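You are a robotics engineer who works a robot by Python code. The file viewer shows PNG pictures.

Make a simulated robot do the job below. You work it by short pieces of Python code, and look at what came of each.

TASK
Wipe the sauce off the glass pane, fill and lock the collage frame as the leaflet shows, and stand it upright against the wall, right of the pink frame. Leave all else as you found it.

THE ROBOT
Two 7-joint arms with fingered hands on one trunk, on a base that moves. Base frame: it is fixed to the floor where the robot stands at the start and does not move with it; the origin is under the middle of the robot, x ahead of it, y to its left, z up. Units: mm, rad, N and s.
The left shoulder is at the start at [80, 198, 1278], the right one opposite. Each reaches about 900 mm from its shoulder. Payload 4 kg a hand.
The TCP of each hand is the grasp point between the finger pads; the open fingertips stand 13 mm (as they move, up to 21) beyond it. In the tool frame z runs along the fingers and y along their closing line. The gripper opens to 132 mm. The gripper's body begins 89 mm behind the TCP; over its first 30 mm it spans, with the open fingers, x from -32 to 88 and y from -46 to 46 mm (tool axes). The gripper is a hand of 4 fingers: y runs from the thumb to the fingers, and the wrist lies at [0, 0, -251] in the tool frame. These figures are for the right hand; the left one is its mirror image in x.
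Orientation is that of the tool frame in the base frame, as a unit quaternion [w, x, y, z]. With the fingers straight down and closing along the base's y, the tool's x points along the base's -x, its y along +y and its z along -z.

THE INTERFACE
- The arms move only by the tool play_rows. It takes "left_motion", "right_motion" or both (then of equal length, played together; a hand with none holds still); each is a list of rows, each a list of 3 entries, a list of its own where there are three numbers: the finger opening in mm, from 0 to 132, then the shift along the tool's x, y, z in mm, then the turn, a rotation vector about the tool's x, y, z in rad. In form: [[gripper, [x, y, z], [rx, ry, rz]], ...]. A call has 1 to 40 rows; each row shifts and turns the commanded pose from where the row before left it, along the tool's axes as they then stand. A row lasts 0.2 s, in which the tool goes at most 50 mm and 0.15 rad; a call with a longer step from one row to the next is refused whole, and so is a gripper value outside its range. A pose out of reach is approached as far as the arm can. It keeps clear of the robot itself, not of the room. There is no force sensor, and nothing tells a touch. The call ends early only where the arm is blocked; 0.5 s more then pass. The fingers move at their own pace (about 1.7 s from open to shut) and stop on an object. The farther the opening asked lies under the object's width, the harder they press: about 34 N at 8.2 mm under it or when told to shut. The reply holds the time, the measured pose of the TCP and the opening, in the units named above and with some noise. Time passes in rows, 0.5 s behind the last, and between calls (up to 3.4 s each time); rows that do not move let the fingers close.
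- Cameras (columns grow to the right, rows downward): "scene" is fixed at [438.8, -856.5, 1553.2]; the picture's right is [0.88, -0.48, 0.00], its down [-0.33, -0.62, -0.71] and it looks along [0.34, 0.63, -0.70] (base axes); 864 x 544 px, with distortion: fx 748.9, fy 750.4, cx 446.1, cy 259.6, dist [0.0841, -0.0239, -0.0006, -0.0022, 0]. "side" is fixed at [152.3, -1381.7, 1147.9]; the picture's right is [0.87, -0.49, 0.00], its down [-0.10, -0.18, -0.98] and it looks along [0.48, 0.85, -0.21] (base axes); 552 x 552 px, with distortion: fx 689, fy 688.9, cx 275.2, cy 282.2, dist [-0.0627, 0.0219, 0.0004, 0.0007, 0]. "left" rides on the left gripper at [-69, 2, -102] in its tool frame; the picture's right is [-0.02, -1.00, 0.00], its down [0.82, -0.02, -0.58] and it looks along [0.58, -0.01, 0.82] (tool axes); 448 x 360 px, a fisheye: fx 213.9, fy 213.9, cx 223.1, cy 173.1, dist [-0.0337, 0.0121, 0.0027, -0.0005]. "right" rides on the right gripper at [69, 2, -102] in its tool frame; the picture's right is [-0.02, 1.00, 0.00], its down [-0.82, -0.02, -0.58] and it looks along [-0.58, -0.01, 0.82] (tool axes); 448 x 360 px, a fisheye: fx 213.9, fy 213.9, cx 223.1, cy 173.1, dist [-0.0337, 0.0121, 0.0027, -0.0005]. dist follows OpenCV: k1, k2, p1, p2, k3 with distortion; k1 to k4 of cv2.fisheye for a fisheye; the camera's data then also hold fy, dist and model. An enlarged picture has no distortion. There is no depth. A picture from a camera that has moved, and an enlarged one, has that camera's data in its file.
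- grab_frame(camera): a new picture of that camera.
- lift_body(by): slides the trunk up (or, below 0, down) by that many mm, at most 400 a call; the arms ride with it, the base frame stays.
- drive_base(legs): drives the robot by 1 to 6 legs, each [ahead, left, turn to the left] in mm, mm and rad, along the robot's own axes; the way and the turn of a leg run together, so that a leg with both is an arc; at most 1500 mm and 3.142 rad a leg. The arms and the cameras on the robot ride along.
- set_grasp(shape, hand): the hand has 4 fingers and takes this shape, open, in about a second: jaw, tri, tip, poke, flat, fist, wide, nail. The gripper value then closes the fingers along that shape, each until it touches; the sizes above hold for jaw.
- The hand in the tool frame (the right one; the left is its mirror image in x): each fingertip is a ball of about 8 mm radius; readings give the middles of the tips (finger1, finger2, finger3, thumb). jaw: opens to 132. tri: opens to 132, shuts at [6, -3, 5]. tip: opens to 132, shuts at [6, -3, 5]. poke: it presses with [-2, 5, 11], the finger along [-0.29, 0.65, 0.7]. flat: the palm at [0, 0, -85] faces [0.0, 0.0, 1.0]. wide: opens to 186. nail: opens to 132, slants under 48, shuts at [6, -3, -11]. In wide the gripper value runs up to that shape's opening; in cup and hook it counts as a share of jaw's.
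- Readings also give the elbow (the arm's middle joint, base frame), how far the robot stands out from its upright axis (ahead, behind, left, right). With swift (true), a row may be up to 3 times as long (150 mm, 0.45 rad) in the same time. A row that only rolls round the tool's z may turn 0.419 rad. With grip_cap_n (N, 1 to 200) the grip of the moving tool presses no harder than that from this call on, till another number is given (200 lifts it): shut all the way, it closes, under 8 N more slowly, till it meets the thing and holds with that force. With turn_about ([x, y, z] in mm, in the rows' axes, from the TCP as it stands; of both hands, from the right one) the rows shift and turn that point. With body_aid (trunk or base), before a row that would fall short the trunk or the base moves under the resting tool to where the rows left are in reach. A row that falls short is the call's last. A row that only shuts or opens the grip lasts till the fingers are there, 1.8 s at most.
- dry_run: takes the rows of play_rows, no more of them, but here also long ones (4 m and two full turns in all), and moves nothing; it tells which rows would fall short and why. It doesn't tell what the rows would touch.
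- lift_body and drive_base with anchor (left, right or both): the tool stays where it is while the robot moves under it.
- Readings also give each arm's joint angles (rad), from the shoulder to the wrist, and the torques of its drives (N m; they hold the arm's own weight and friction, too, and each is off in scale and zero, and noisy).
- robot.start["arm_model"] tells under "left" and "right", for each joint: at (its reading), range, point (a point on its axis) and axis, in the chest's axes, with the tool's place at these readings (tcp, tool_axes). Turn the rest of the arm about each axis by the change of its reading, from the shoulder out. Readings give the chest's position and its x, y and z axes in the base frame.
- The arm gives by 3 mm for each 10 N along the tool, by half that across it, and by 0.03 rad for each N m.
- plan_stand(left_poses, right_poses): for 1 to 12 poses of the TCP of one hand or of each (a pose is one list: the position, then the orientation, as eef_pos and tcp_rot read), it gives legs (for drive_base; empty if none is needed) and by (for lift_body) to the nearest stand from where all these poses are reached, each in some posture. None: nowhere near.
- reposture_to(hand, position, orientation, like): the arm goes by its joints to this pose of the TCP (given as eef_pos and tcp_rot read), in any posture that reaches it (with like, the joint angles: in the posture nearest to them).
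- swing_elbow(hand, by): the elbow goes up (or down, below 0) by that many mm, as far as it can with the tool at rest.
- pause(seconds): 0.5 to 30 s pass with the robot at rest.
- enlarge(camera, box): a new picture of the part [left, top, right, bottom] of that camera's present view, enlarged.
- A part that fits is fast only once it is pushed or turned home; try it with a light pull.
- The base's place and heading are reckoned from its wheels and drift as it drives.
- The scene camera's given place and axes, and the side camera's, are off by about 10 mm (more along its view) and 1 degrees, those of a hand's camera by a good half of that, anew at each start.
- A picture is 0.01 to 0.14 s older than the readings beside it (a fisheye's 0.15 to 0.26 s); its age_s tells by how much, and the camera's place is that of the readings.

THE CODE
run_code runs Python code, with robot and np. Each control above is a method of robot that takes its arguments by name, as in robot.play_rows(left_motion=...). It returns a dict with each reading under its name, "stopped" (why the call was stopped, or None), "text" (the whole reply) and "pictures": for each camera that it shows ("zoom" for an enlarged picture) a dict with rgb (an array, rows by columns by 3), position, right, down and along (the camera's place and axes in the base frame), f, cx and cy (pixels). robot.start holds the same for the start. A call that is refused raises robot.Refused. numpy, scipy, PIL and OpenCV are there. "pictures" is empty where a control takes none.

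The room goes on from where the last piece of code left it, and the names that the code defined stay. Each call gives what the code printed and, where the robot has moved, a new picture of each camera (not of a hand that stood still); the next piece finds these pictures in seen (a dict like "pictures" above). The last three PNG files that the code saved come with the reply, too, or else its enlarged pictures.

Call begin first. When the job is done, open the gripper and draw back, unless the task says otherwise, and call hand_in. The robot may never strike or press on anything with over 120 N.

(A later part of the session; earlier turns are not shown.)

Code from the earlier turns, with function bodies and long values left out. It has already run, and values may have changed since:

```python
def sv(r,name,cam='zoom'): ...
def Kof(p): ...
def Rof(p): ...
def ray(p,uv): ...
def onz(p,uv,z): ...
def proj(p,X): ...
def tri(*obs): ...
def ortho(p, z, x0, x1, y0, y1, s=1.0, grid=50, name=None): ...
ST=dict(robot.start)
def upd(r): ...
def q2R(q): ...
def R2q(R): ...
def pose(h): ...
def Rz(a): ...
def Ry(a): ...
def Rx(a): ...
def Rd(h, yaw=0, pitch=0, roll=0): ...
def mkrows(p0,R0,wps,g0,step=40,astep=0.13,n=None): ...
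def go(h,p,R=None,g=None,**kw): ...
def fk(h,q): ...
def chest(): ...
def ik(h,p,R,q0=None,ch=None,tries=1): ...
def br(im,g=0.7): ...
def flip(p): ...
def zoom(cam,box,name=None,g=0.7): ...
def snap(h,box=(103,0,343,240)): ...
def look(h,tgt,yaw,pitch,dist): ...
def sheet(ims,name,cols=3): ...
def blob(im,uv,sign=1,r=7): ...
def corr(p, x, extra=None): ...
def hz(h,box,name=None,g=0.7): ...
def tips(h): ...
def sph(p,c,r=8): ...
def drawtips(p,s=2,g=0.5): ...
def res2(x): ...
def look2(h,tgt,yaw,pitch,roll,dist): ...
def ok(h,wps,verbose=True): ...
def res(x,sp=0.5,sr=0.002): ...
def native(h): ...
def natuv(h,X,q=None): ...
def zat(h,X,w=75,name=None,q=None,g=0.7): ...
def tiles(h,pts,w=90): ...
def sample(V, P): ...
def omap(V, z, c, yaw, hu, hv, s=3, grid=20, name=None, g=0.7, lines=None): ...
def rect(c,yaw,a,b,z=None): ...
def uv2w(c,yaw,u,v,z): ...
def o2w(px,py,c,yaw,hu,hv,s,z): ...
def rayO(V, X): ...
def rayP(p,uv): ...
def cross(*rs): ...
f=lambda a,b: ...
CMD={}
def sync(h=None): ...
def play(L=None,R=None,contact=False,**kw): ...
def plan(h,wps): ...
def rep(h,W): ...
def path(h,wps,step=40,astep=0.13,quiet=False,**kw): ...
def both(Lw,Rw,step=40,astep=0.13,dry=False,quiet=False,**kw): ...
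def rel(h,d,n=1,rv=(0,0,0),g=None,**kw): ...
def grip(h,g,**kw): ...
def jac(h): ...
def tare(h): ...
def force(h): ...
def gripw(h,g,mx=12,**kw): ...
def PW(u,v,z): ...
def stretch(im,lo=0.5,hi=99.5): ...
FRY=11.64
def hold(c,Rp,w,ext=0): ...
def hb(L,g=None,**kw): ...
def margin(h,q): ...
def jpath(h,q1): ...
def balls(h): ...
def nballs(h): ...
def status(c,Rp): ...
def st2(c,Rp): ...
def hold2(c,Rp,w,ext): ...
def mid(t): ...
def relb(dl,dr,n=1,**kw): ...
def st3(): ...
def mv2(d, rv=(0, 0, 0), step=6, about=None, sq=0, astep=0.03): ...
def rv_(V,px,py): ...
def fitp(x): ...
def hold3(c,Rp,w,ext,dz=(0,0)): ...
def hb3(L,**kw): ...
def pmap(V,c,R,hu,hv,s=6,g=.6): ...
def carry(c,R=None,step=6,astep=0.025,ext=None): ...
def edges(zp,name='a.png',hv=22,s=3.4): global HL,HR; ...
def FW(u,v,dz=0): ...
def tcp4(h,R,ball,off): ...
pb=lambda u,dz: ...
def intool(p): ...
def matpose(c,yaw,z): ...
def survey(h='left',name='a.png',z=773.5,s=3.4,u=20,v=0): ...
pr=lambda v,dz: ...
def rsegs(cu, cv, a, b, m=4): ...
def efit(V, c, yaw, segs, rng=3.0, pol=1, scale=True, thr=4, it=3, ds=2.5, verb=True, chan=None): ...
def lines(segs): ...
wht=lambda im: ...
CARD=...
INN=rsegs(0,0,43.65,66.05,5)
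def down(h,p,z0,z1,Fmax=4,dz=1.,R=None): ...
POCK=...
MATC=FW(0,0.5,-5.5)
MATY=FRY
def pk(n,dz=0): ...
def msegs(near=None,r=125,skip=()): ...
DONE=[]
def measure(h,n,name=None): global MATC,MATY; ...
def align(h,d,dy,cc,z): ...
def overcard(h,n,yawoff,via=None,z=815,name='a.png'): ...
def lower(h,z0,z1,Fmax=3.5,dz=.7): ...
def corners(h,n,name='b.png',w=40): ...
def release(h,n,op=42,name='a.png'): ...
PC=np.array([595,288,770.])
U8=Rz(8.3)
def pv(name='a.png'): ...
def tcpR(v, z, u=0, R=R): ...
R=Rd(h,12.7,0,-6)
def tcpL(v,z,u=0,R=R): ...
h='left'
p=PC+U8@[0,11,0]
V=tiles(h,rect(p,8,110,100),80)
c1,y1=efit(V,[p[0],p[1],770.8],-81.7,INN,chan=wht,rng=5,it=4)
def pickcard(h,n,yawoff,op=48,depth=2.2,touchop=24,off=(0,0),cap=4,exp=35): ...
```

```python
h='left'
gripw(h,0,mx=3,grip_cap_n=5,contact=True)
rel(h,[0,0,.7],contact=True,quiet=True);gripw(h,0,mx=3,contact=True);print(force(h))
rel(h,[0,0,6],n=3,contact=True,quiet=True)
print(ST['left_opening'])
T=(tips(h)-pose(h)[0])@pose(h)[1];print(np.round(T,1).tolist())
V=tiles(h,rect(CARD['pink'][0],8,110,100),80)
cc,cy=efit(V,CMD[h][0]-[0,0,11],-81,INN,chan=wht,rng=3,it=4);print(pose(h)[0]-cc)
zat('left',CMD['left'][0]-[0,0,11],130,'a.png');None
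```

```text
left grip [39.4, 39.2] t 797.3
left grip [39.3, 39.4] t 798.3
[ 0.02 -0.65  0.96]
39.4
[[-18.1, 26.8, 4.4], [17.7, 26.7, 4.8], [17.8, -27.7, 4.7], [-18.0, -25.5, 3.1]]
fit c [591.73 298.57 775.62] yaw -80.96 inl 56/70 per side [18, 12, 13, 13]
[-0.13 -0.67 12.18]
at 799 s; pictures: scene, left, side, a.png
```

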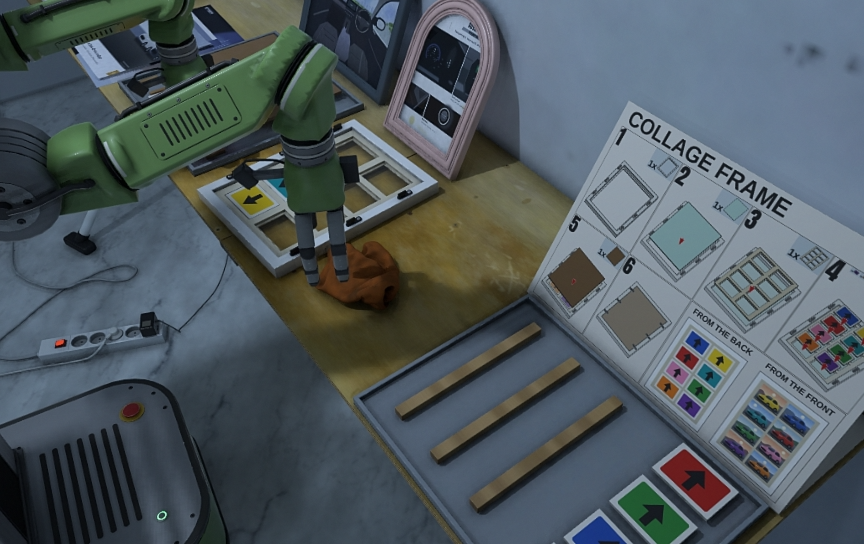

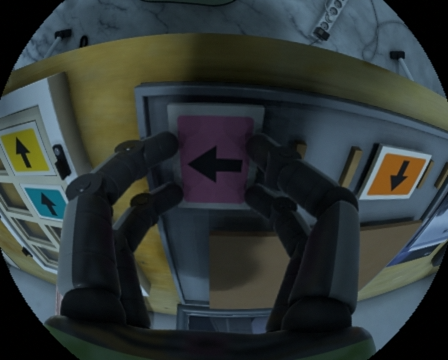

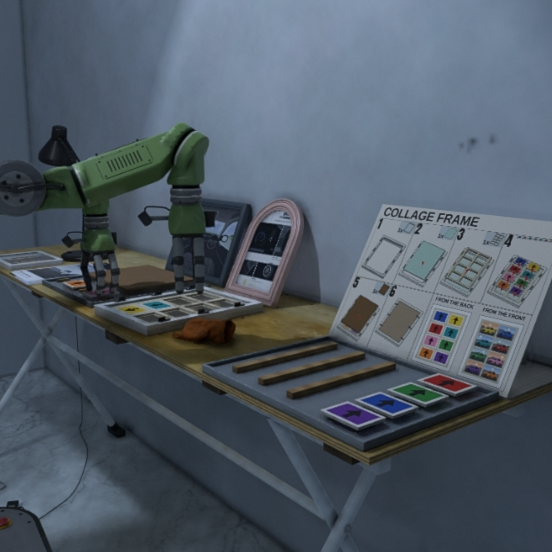

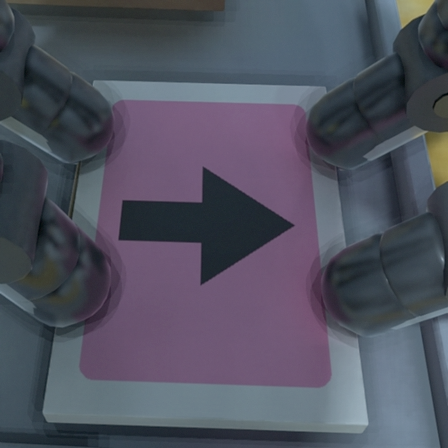

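```python
h='left';n='pink'
t=pk(n);p=CMD[h][0]
W=[((p[0],p[1],815),None,0),((680,170,818),Rd(h,-35),0),((t[0],t[1],815),Rd(h,FRY-90),0)]
assert ok(h,W)
path(h,W,step=14,astep=.08)
go(h,(t[0],t[1],793),step=6);print(ST[h+'_opening'],ST['left_joint angles'])
for z in (791,790):
    d,dy,cc=measure(h,n);align(h,d,dy,cc,z)
d,dy,cc=measure(h,n,'a.png');print(ST[h+'_opening'],pose(h)[0]-cc)
```

```text
left at [760.6  46.5 814.3] err [ 0.92 -0.25 -0.7 ] rot [ 0.02 -0.16  0.29] open 39.4
left at [759.7  47.1 791.8] err [ 0.02  0.35 -1.2 ] rot [ 0.01 -0.14  0.25] open 39.4
39.4 [-0.449, 0.74, 0.344, 0.37, 0.532, -1.744, -1.95]
fit c [719.71  87.96 769.09] yaw 11.32 inl 269/459 per side [101, 74, 54, 40]
fit c [761.37  47.38 780.3 ] yaw 11.47 inl 57/70 per side [13, 18, 13, 13]
pocket-card [  0.12   0.97 -11.21] dyaw -0.15
fit c [719.36  88.27 769.87] yaw 11.35 inl 249/459 per side [98, 74, 36, 41]
fit c [761.19  48.98 779.48] yaw 11.51 inl 56/70 per side [13, 17, 13, 13]
pocket-card [-0.28 -0.24 -9.61] dyaw -0.16
fit c [718.97  87.8  769.05] yaw 11.34 inl 258/459 per side [95, 75, 46, 42]
fit c [760.29  48.44 777.52] yaw 10.97 inl 58/70 per side [13, 19, 13, 13]
pocket-card [ 0.23 -0.28 -8.47] dyaw 0.37
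39.4 [-0.49 -0.44 12.98]
at 809 s; pictures: scene, left, side, a.png
```

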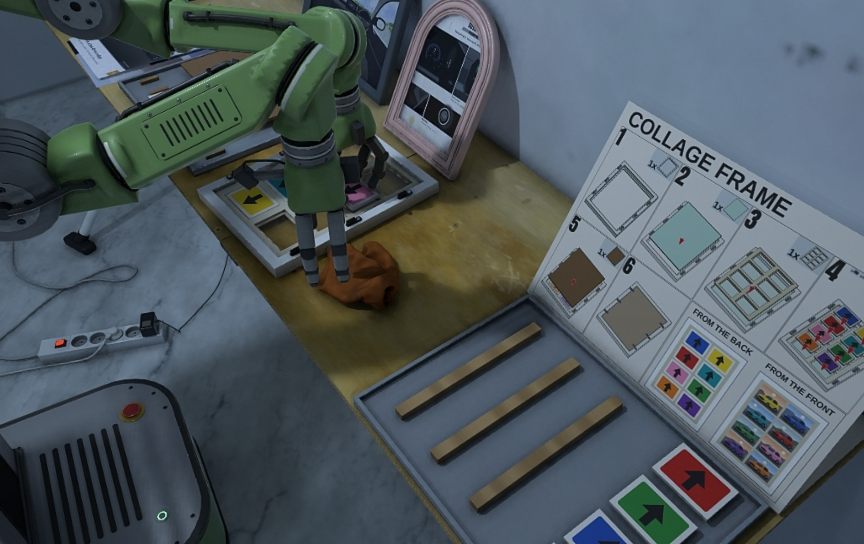

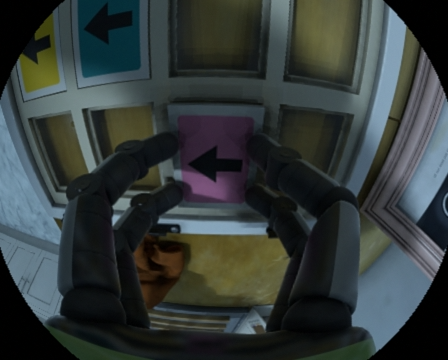

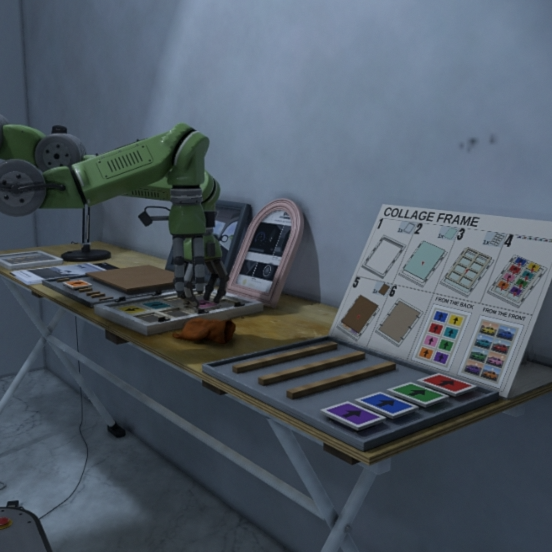

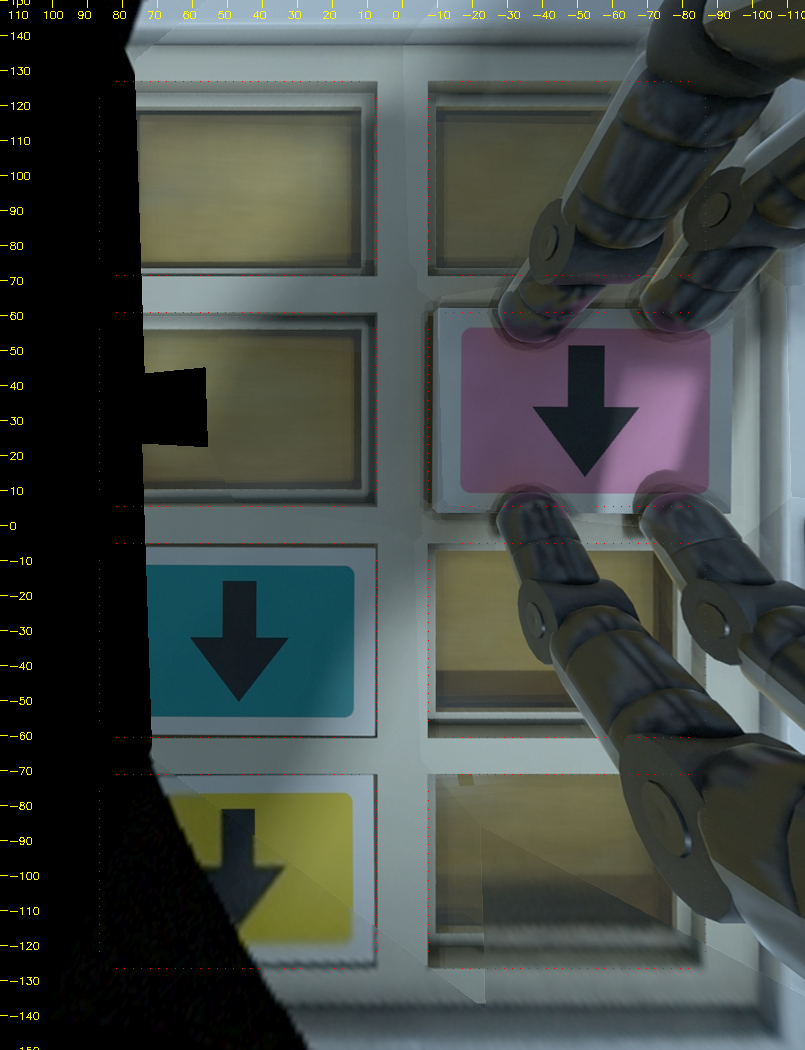

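```python
h='left';n='pink'
align(h,d*.7,dy*.6,cc,788.5)
lower(h,788,779)
d,dy,cc=measure(h,n);corners(h,n)
```

```text
[(787.3, -0.0), (786.6, 0.8), (785.9, 0.2), (785.2, 0.1), (784.5, 0.3), (783.8, 0.5), (783.1, 0.4), (782.4, 0.8), (781.7, 0.7), (781.0, 1.6), (780.3, -0.3), (779.6, 1.1)] contact 780.0
fit c [720.13  87.72 768.8 ] yaw 11.48 inl 264/459 per side [90, 72, 59, 43]
fit c [762.08  48.04 768.91] yaw 11.56 inl 57/70 per side [13, 18, 13, 13]
pocket-card [-0.22  0.24 -0.11] dyaw -0.07
at 817 s; pictures: scene, left, side, b.png
```

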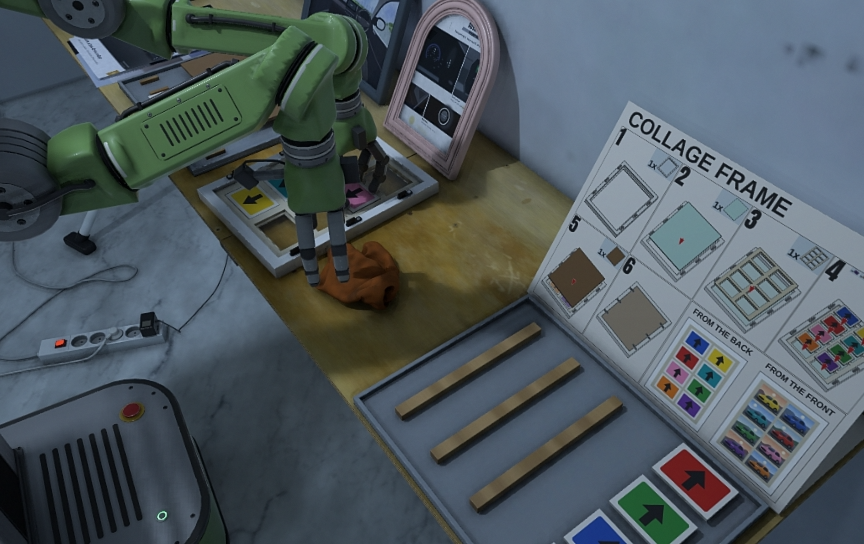

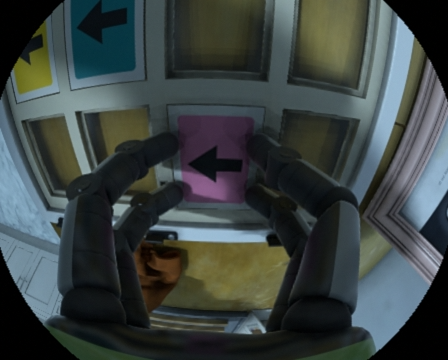

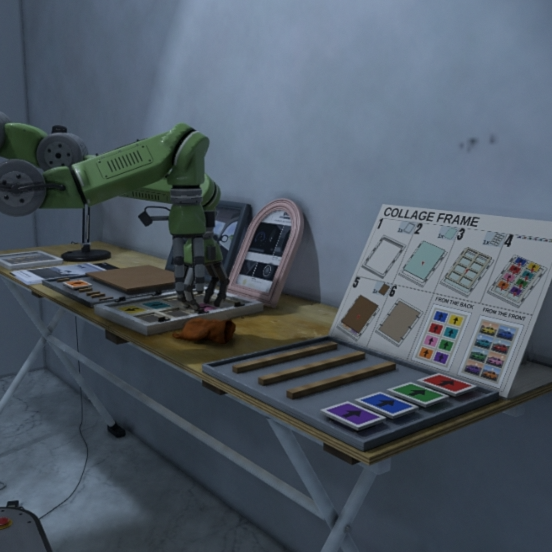

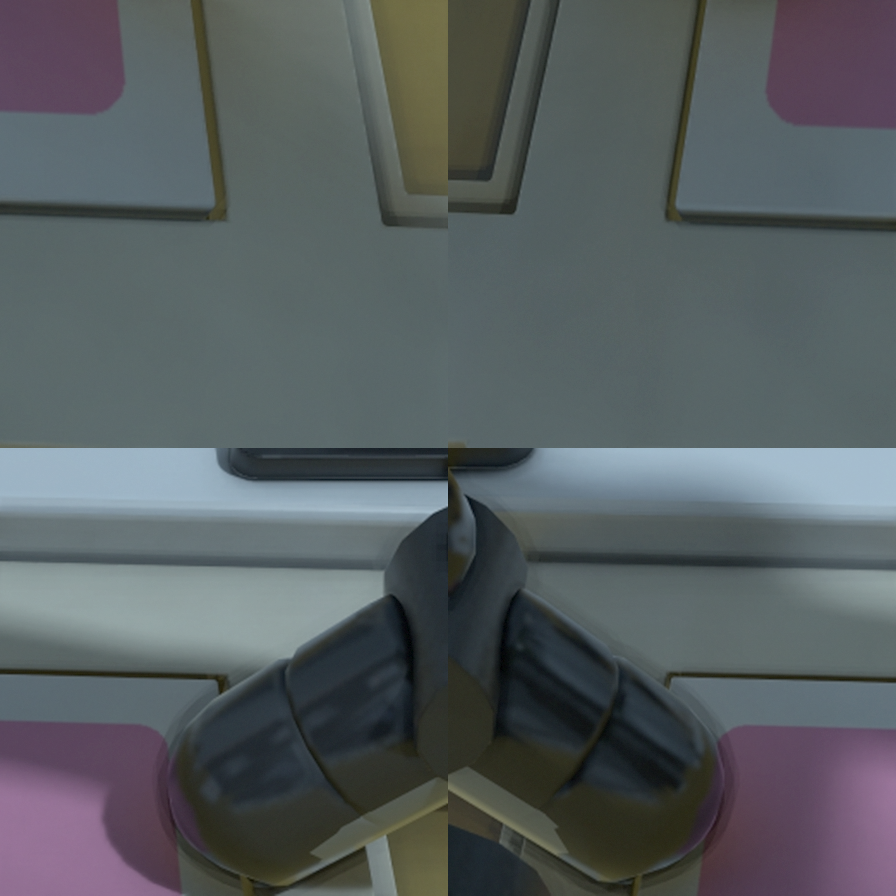

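```python
V=release('left','pink',op=46,name='b.png')
h='left'
c1,y1=overcard(h,'orange',-90,[((680,250,860),Rd('left',-80),60)])
print(ST['left_joint angles'])
```

```text
left grip [45.1, 45.2] t 818.6
left grip [88.5, 88.9, 88.9] t 822.4
left at [572.4 463.2 816.3] err [-0.3  2.2  1.3] rot [-0.01  0.16 -0.07] open 60.0
fit c [572.34 461.27 770.36] yaw 8.10 inl 70/70 per side [22, 22, 13, 13]
[0.456, -0.408, 1.1, 1.134, 0.843, -2.304, -2.615]
at 826 s; pictures: scene, left, side, b.png, a.png
```

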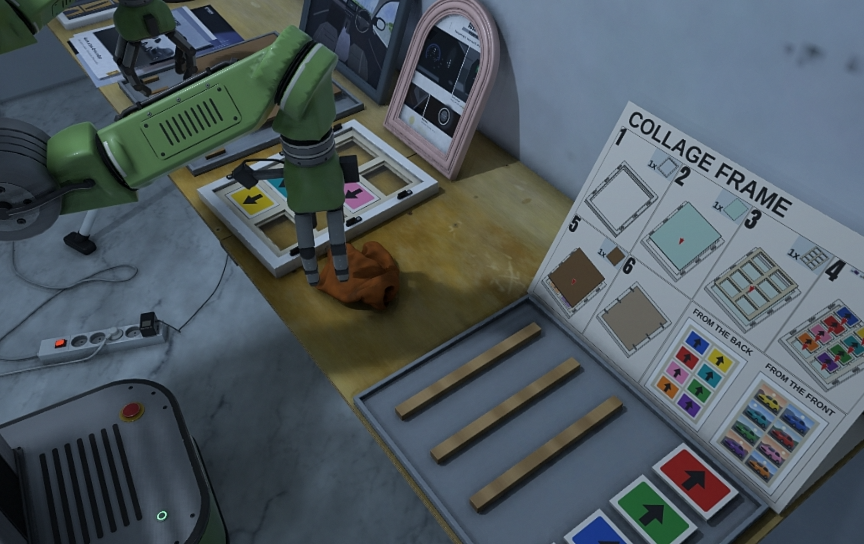

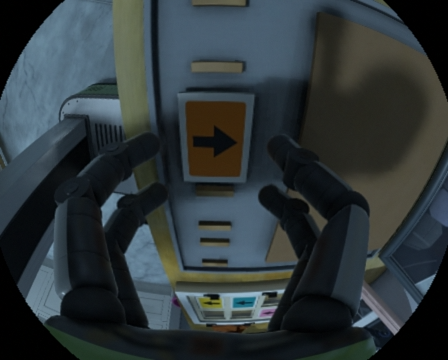

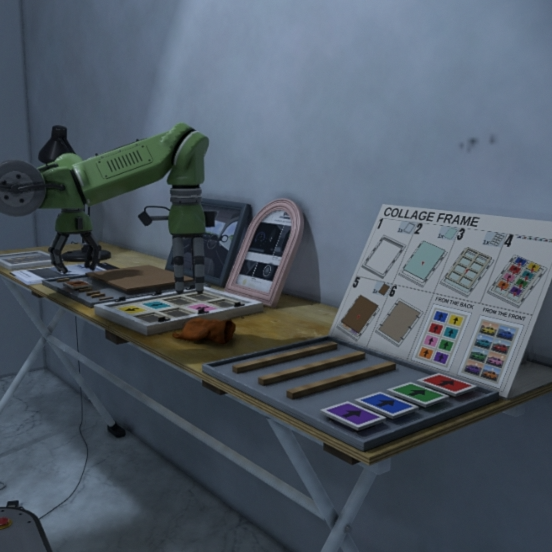

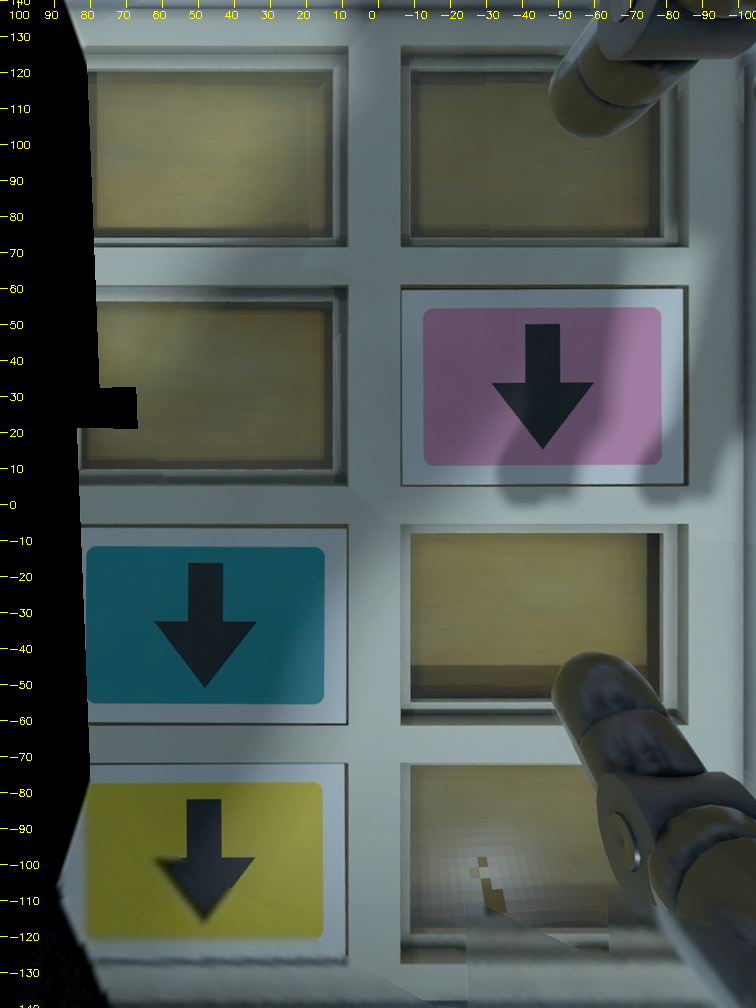

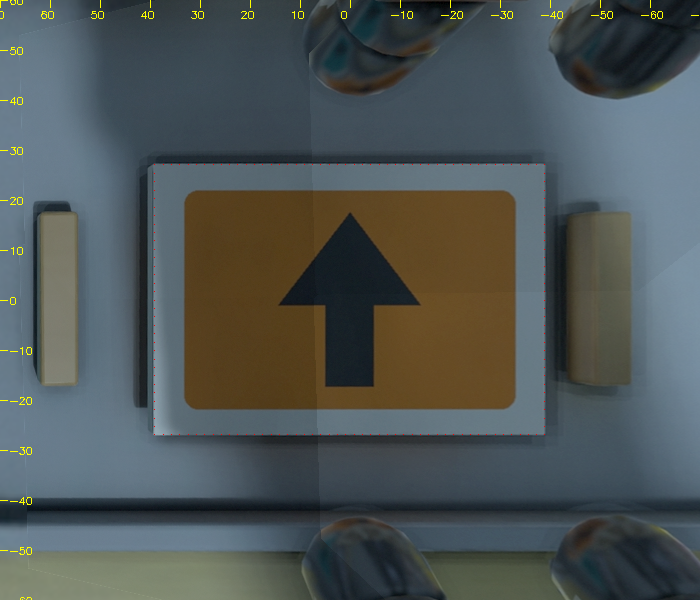

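```python
zc=pickcard('left','orange',-90,cap=5,exp=38)
V=tiles(h,rect(CMD[h][0]-[0,0,11],8,80,100),80)
cc,cy=efit(V,CMD[h][0]-[0,0,11],8,INN,chan=wht,rng=3,it=4);print(pose(h)[0]-cc)
zat('left',CMD['left'][0]-[0,0,11],130,'a.png')
t=pk('orange');print(t)
print(robot.plan_stand(left_poses=[list(t+[0,0,12])+list(R2q(Rd('left',FRY+90))),list(t+[0,0,60])+list(R2q(Rd('left',FRY+90)))])['text'])
```

```text
left grip [23.9, 23.9] t 828.6
left down [(786.0, -1.1), (785.0, -0.8), (784.0, -1.0), (783.0, 0.3), (782.0, 0.6), (781.0, 3.6)] contact at 782.1
left grip [47.4, 47.5] t 836.3
F [-0.12  0.07  0.33]
left grip [37.4, 37.7, 37.4, 37.4] t 839.3
F [-0.45  0.43  2.71]
[[-17.7, 28.6, 5.4], [18.0, 27.2, 4.7], [18.2, -27.8, 4.8], [-17.5, -25.1, 5.1]]
opening 37.1
fit c [572.89 460.86 796.39] yaw 8.27 inl 60/70 per side [14, 20, 13, 13]
[-0.29  0.14 12.41]
[826.5   61.37 768.4 ]
legs: [[150.0, -150.0, 0.0]]
by: 0.0
at 841 s; pictures: scene, left, side, a.png
```

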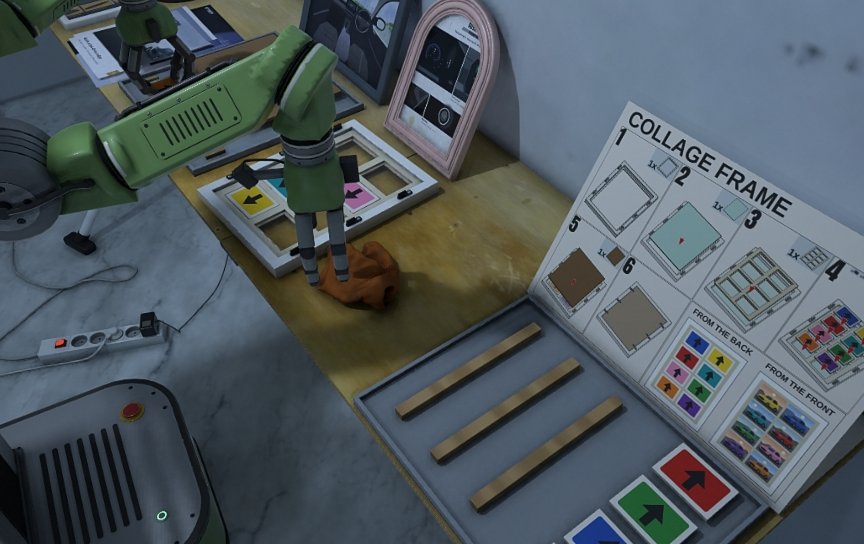

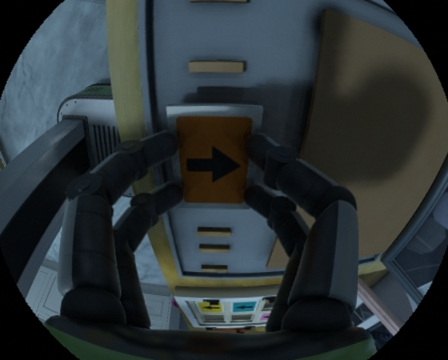

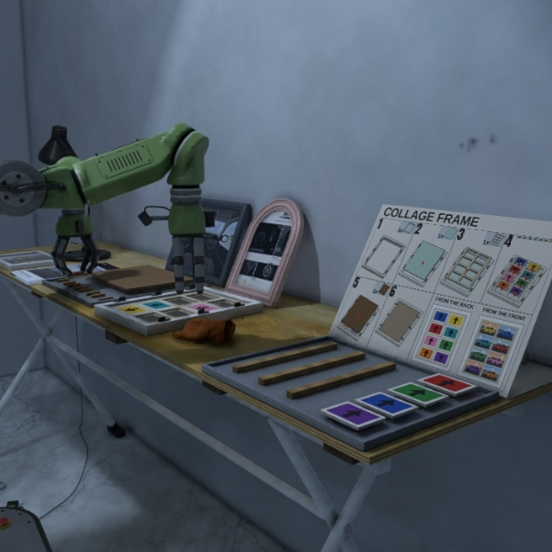

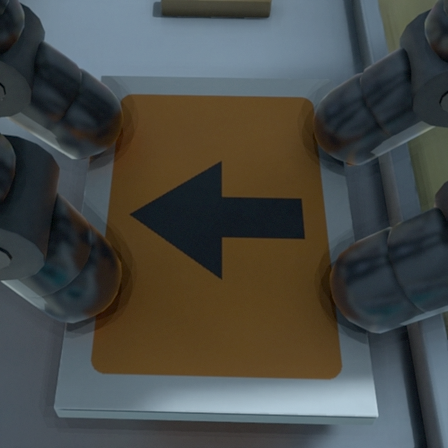

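```python
h='left';n='orange'
p=CMD[h][0]
W=[((p[0],p[1],822),None,0),((620,400,825),Rd(h,-20),0),((640,330,825),Rd(h,45),0),((646,278,825),Rd(h,FRY+90),0)]
assert ok(h,W)
path(h,W,step=14,astep=.1)
print(ST[h+'_opening'])
r=upd(robot.drive_base(legs=[[120,-197,0]]));sync();print(r['stopped'],ST[h+'_opening'],pose('left')[0],pose('right')[0]);print([ (k,ST[k]) for k in ST if 'base' in k])
```

```text
left at [646.8 277.2 826.1] err [ 0.8 -0.8  1.1] rot [ 0.27 -0.22  0.29] open 37.1
37.1
None 37.1 [771.   78.5 825.5] [ 765.9 -360.5  880.1]
[]
at 851 s; pictures: scene, right, left, side
```

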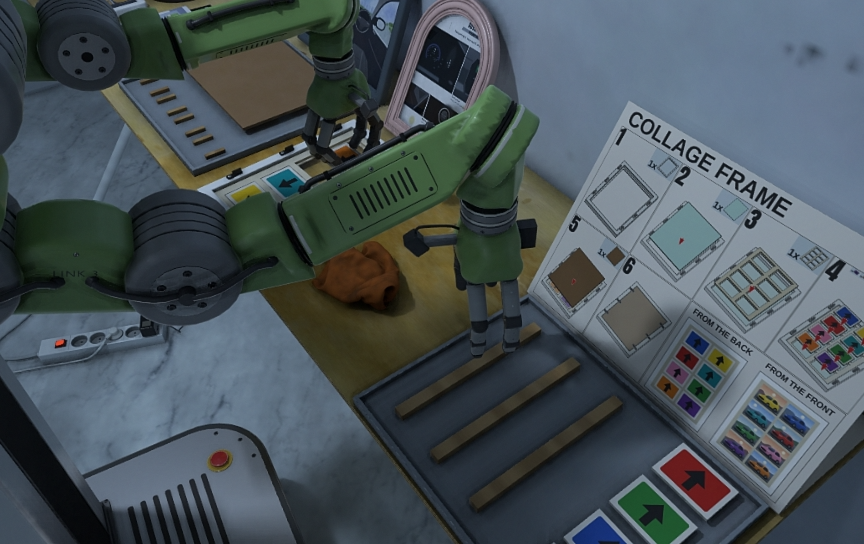

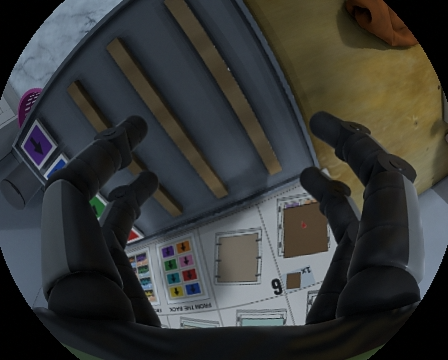

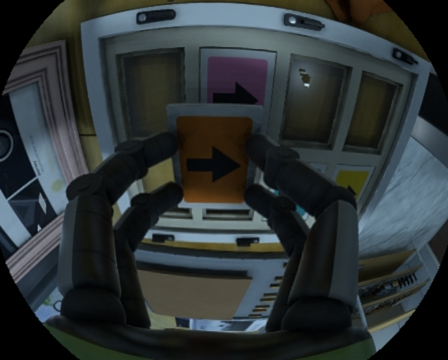

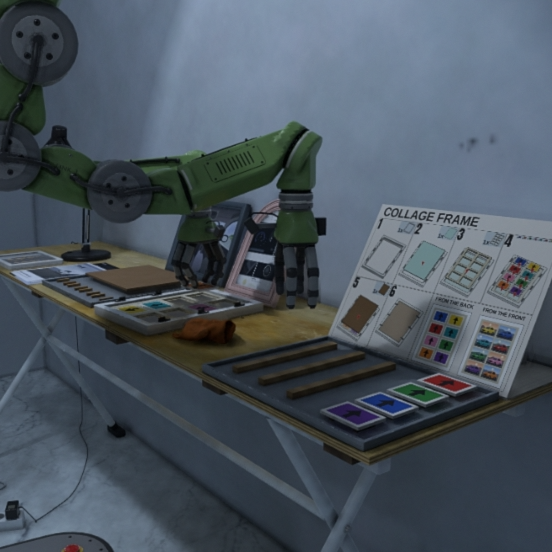

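```python
h='left';n='orange'
upd(robot.pause(seconds=.5))
V=tiles(h,rect(MATC,FRY,290,220),110)
omap(V,768.4,MATC,MATY,160,125,3.2,10,'a.png',lines=lines(msegs()))
m,my=efit(V,MATC,MATY,msegs(None,135,DONE),rng=5,it=4)
```

```text
fit c [721.13  85.42 768.86] yaw 11.41 inl 301/450 per side [93, 87, 66, 55]
at 852 s; pictures: scene, side, a.png
```

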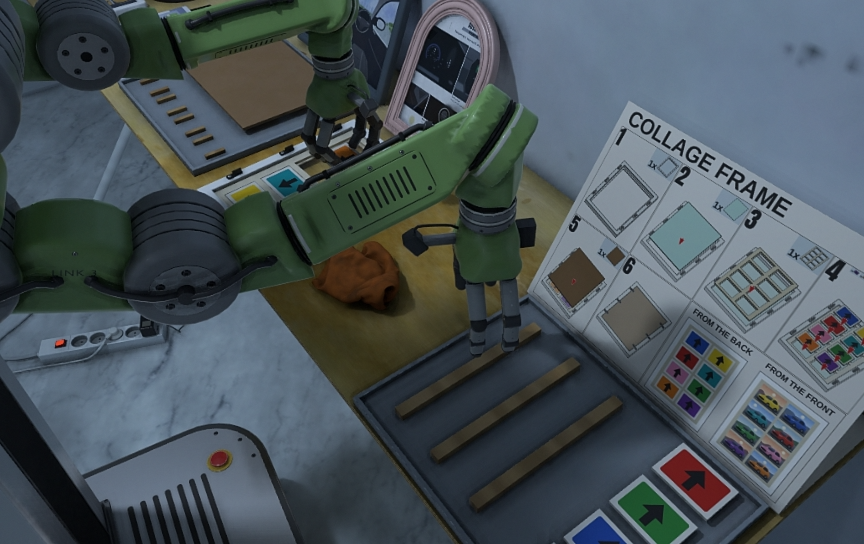

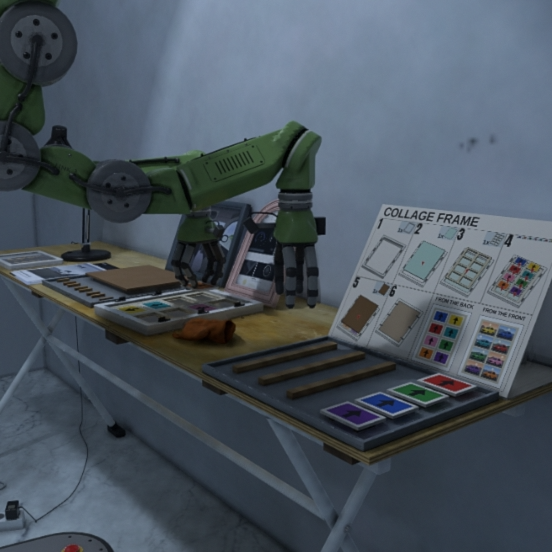

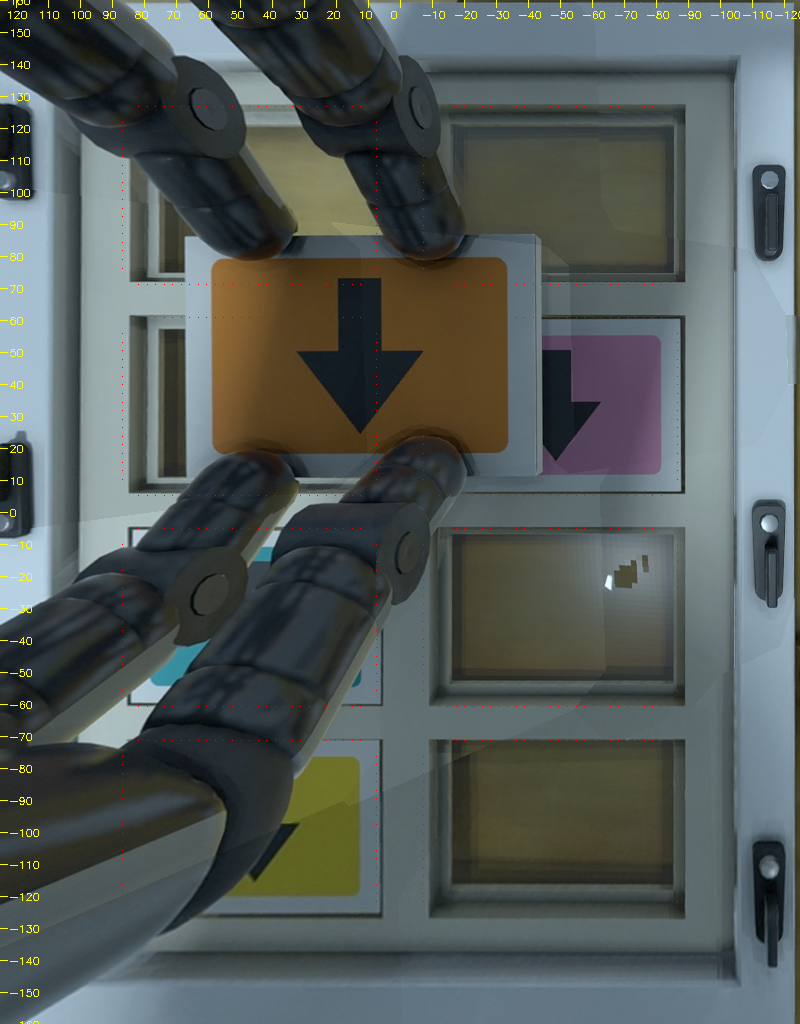

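```python
MATC=np.array([m[0],m[1],768.4]);MATY=my
def measure(h,n,name=None,r=150,cz=12.4):
    global MATC,MATY
    upd(robot.pause(seconds=.5));u,v=POCK[n]
    V=tiles(h,rect(MATC+Rz(MATY)@[np.clip(u,-55,55),v*.3,0],FRY,170,170),120)
    m,my=efit(V,MATC,MATY,[s for s in msegs(n,r,(n,))],rng=2.)
    cc,cy=efit(V,CMD[h][0]-[0,0,cz]+[0,0,m[2]-768.4],FRY,INN,chan=wht)
    d=(m+Rz(my)@[u,v,0]-cc);print('pocket-card',d@Rz(my),'dyaw %.2f'%(my-cy))
    if name: omap(V,m[2],m,my,150,115,3.5,10,name,lines=lines(msegs()))
    MATC=np.array([m[0],m[1],768.4]);MATY=my
    return d,my-cy,cc
t=pk(n)
W=[((t[0],t[1],815),Rd(h,MATY+90),0)]
assert ok(h,W)
path(h,W,step=14,astep=.08)
go(h,(t[0],t[1],793),step=6);print(ST[h+'_opening'],ST['left_joint angles'])
for z in (791,790):
    d,dy,cc=measure(h,n);align(h,d,dy,cc,z)
d,dy,cc=measure(h,n,'a.png');print(ST[h+'_opening'],pose(h)[0]-cc)
```

```text
left at [827.   60.9 815.9] err [-0.46  1.97  0.9 ] rot [-0.06 -0.25 -0.12] open 37.1
left at [826.4  59.8 792.2] err [-1.06  0.87 -0.8 ] rot [-0.03 -0.12 -0.06] open 37.1
37.1 [-0.089, -0.045, 1.236, 0.356, 0.593, -1.868, 0.878]
fit c [721.18  85.12 769.65] yaw 11.36 inl 237/378 per side [86, 54, 33, 64]
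fit c [826.8   58.91 781.56] yaw 11.33 inl 57/70 per side [17, 14, 13, 13]
pocket-card [  0.61  -0.5  -11.91] dyaw 0.03
fit c [719.83  84.03 768.89] yaw 11.46 inl 244/378 per side [87, 47, 47, 63]
fit c [826.53  57.74 779.34] yaw 11.47 inl 58/70 per side [17, 15, 13, 13]
pocket-card [ -0.35  -0.04 -10.45] dyaw -0.02
fit c [721.14  85.05 768.44] yaw 11.48 inl 148/378 per side [87, 51, 7, 3]
fit c [827.13  60.02 777.19] yaw 11.40 inl 57/70 per side [17, 14, 13, 13]
pocket-card [ 0.11 -1.38 -8.75] dyaw 0.08
37.1 [-0.13 -1.62 12.81]
at 857 s; pictures: scene, left, side, a.png
```

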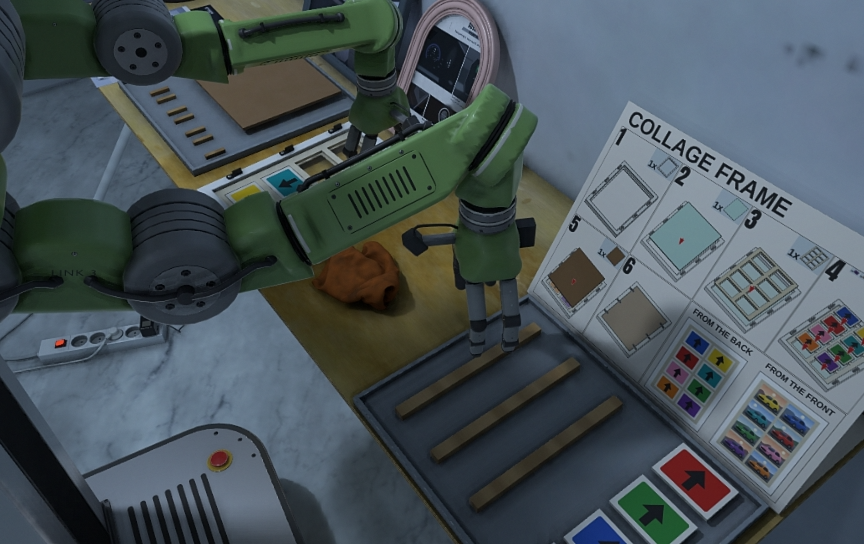

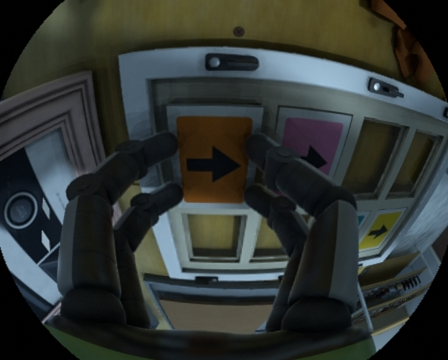

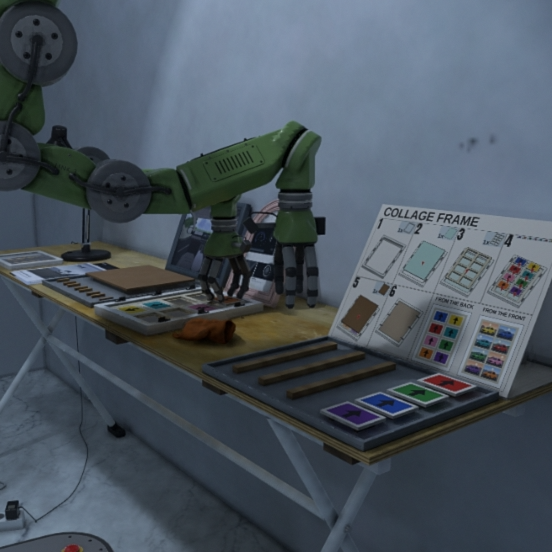

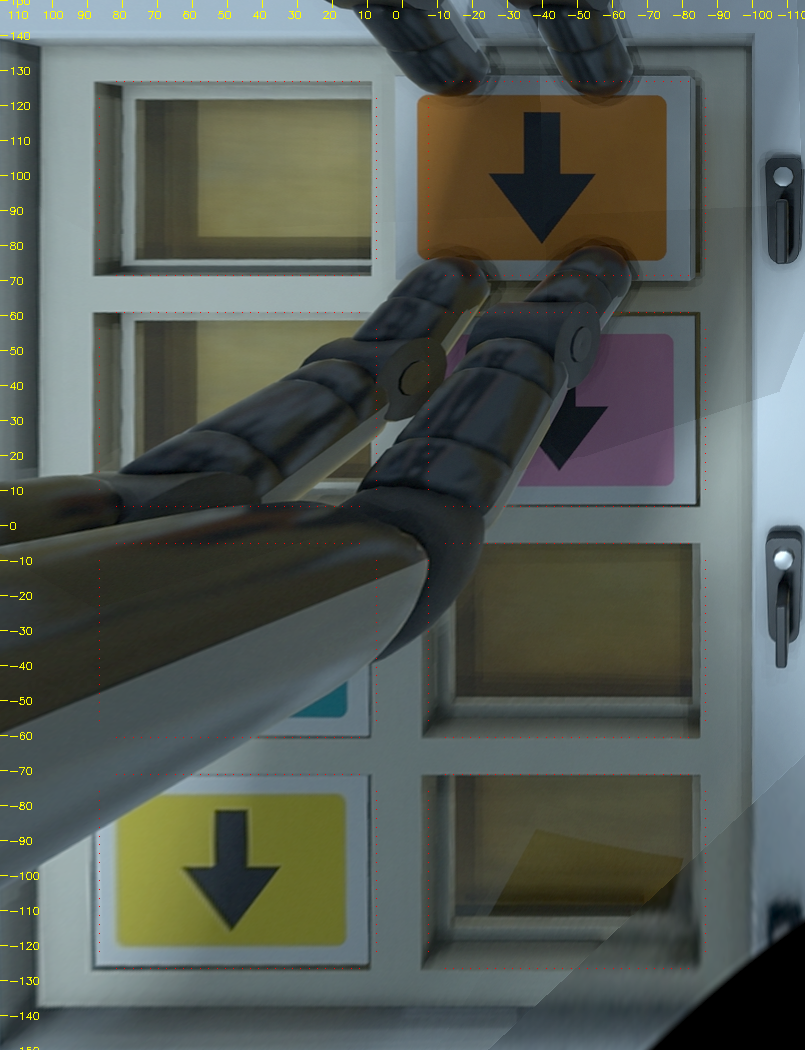

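```python
def measure(h,n,name=None,r=150,cz=12.4):
    global MATC,MATY
    upd(robot.pause(seconds=.5));u,v=POCK[n]
    V=tiles(h,rect(MATC+Rz(MATY)@[np.clip(u,-55,55),v*.3,0],FRY,170,170),120)
    S=msegs(n,r,(n,))
    m,my=efit(V,MATC,MATY,S,rng=3.2,verb=False)
    m,my=efit(V,m,my,S,rng=1.8)
    cc,cy=efit(V,pose(h)[0]-[0,0,cz],FRY,INN,chan=wht,rng=3.5,it=4)
    d=(m+Rz(my)@[u,v,0]-cc);print('pocket-card',d@Rz(my),'dyaw %.2f'%(my-cy))
    if name: omap(V,m[2],m,my,150,115,3.5,10,name,lines=lines(msegs()))
    MATC=np.array([m[0],m[1],768.4]);MATY=my
    return d,my-cy,cc
d,dy,cc=measure(h,n);align(h,d,dy,cc,788);d,dy,cc=measure(h,n)
```

```text
fit c [720.89  86.61 768.43] yaw 11.45 inl 238/378 per side [84, 50, 41, 63]
fit c [827.13  60.   777.18] yaw 11.37 inl 56/70 per side [16, 14, 13, 13]
pocket-card [ 0.16  0.17 -8.76] dyaw 0.08
fit c [720.95  85.4  769.31] yaw 11.51 inl 240/378 per side [86, 49, 44, 61]
fit c [827.2   59.12 776.31] yaw 11.47 inl 55/70 per side [17, 12, 13, 13]
pocket-card [ 0.13 -0.05 -7.  ] dyaw 0.04
at 858 s; pictures: scene, side, 1784_zoom.png, 1785_zoom.png, 1786_zoom.png
```

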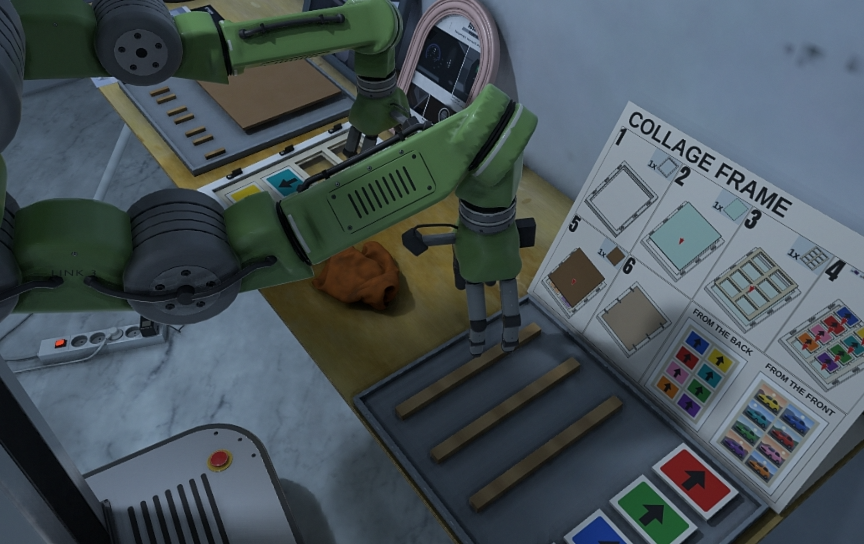

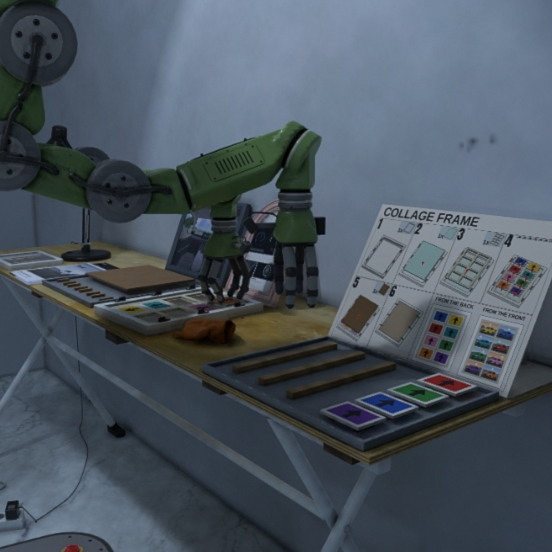

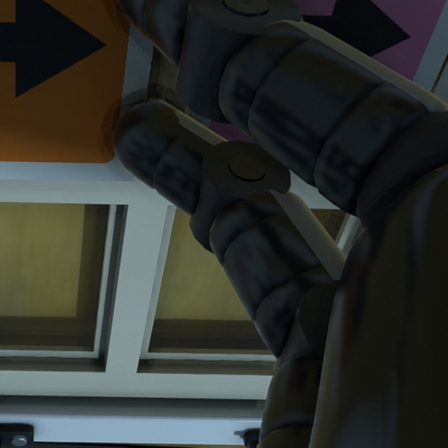

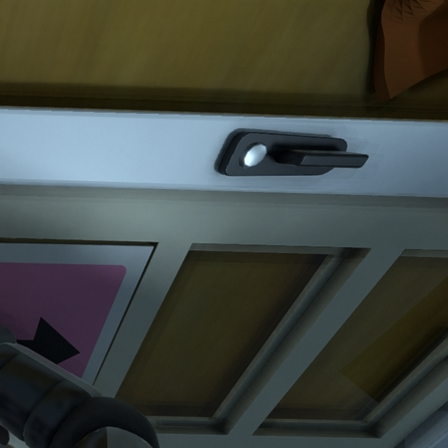

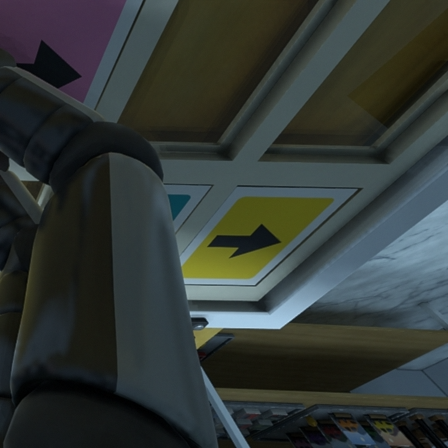

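```python
lower(h,787.5,779)
d,dy,cc=measure(h,n);corners(h,n)
```

```text
[(786.8, -0.0), (786.1, -0.1), (785.4, 0.4), (784.7, 1.1), (784.0, -0.2), (783.3, 0.0), (782.6, 0.1), (781.9, 0.9), (781.2, -0.6), (780.5, 1.9), (779.8, 2.4), (779.1, 4.4)] contact 780.5
fit c [720.45  85.59 770.86] yaw 11.23 inl 237/378 per side [81, 47, 42, 67]
fit c [827.21  59.18 770.74] yaw 11.33 inl 57/70 per side [17, 14, 13, 13]
pocket-card [-0.57 -0.31  0.12] dyaw -0.10
at 865 s; pictures: scene, left, side, b.png
```

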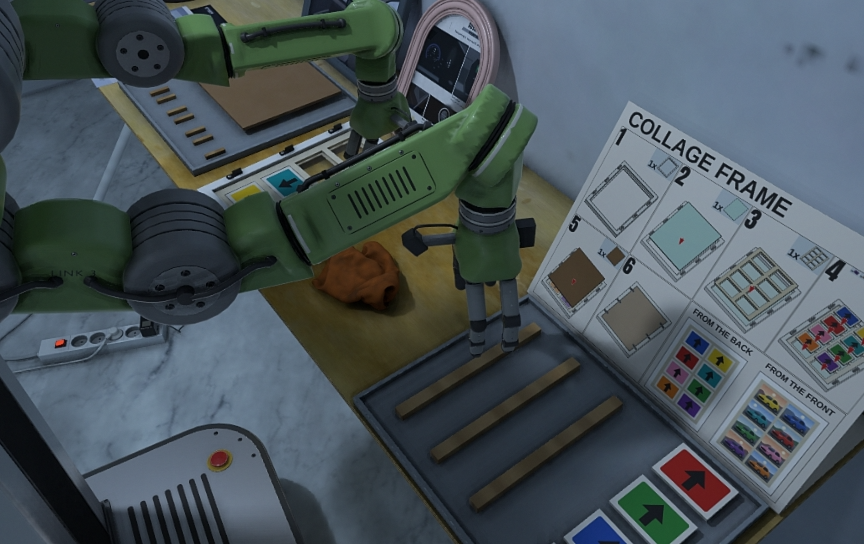

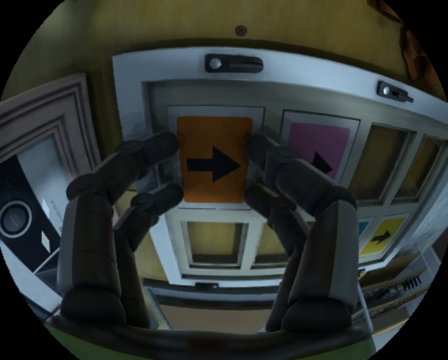

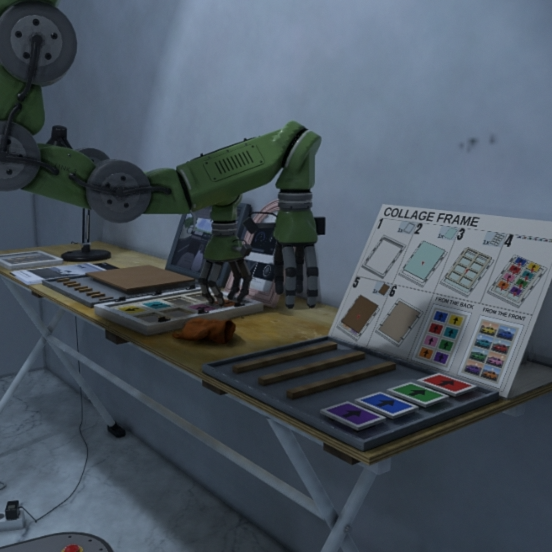

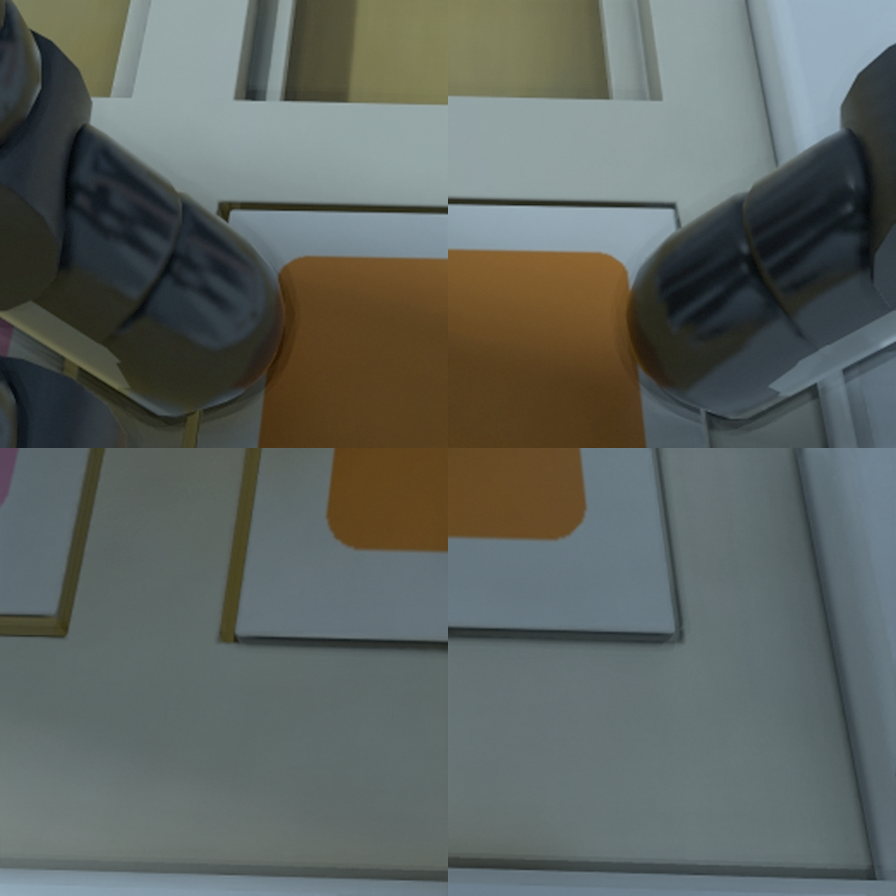

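```python
V=release('left','orange',op=45,name='b.png')
h='left'
W=[((740,50,880),Rd(h,FRY+30),100),(FW(-20,-20,110),Rd(h,FRY),110)]
assert ok(h,W);path(h,W);upd(robot.pause(seconds=.5));print(ST['left_joint angles'])
V=tiles(h,rect(MATC,FRY,290,220),100)
omap(V,768.4,MATC,MATY,160,125,3.2,10,'a.png');None
```

```text
left grip [45.1, 45.0] t 867.3
left grip [87.8, 87.8] t 870.9
left at [703.3  63.5 882.6] err [ 0.14 -1.12 -0.9 ] rot [-0.11 -0.01  0.29] open 109.1
[-0.105, -0.702, 1.592, 1.03, 0.969, -2.478, -0.288]
at 875 s; pictures: scene, left, side, b.png, a.png
```

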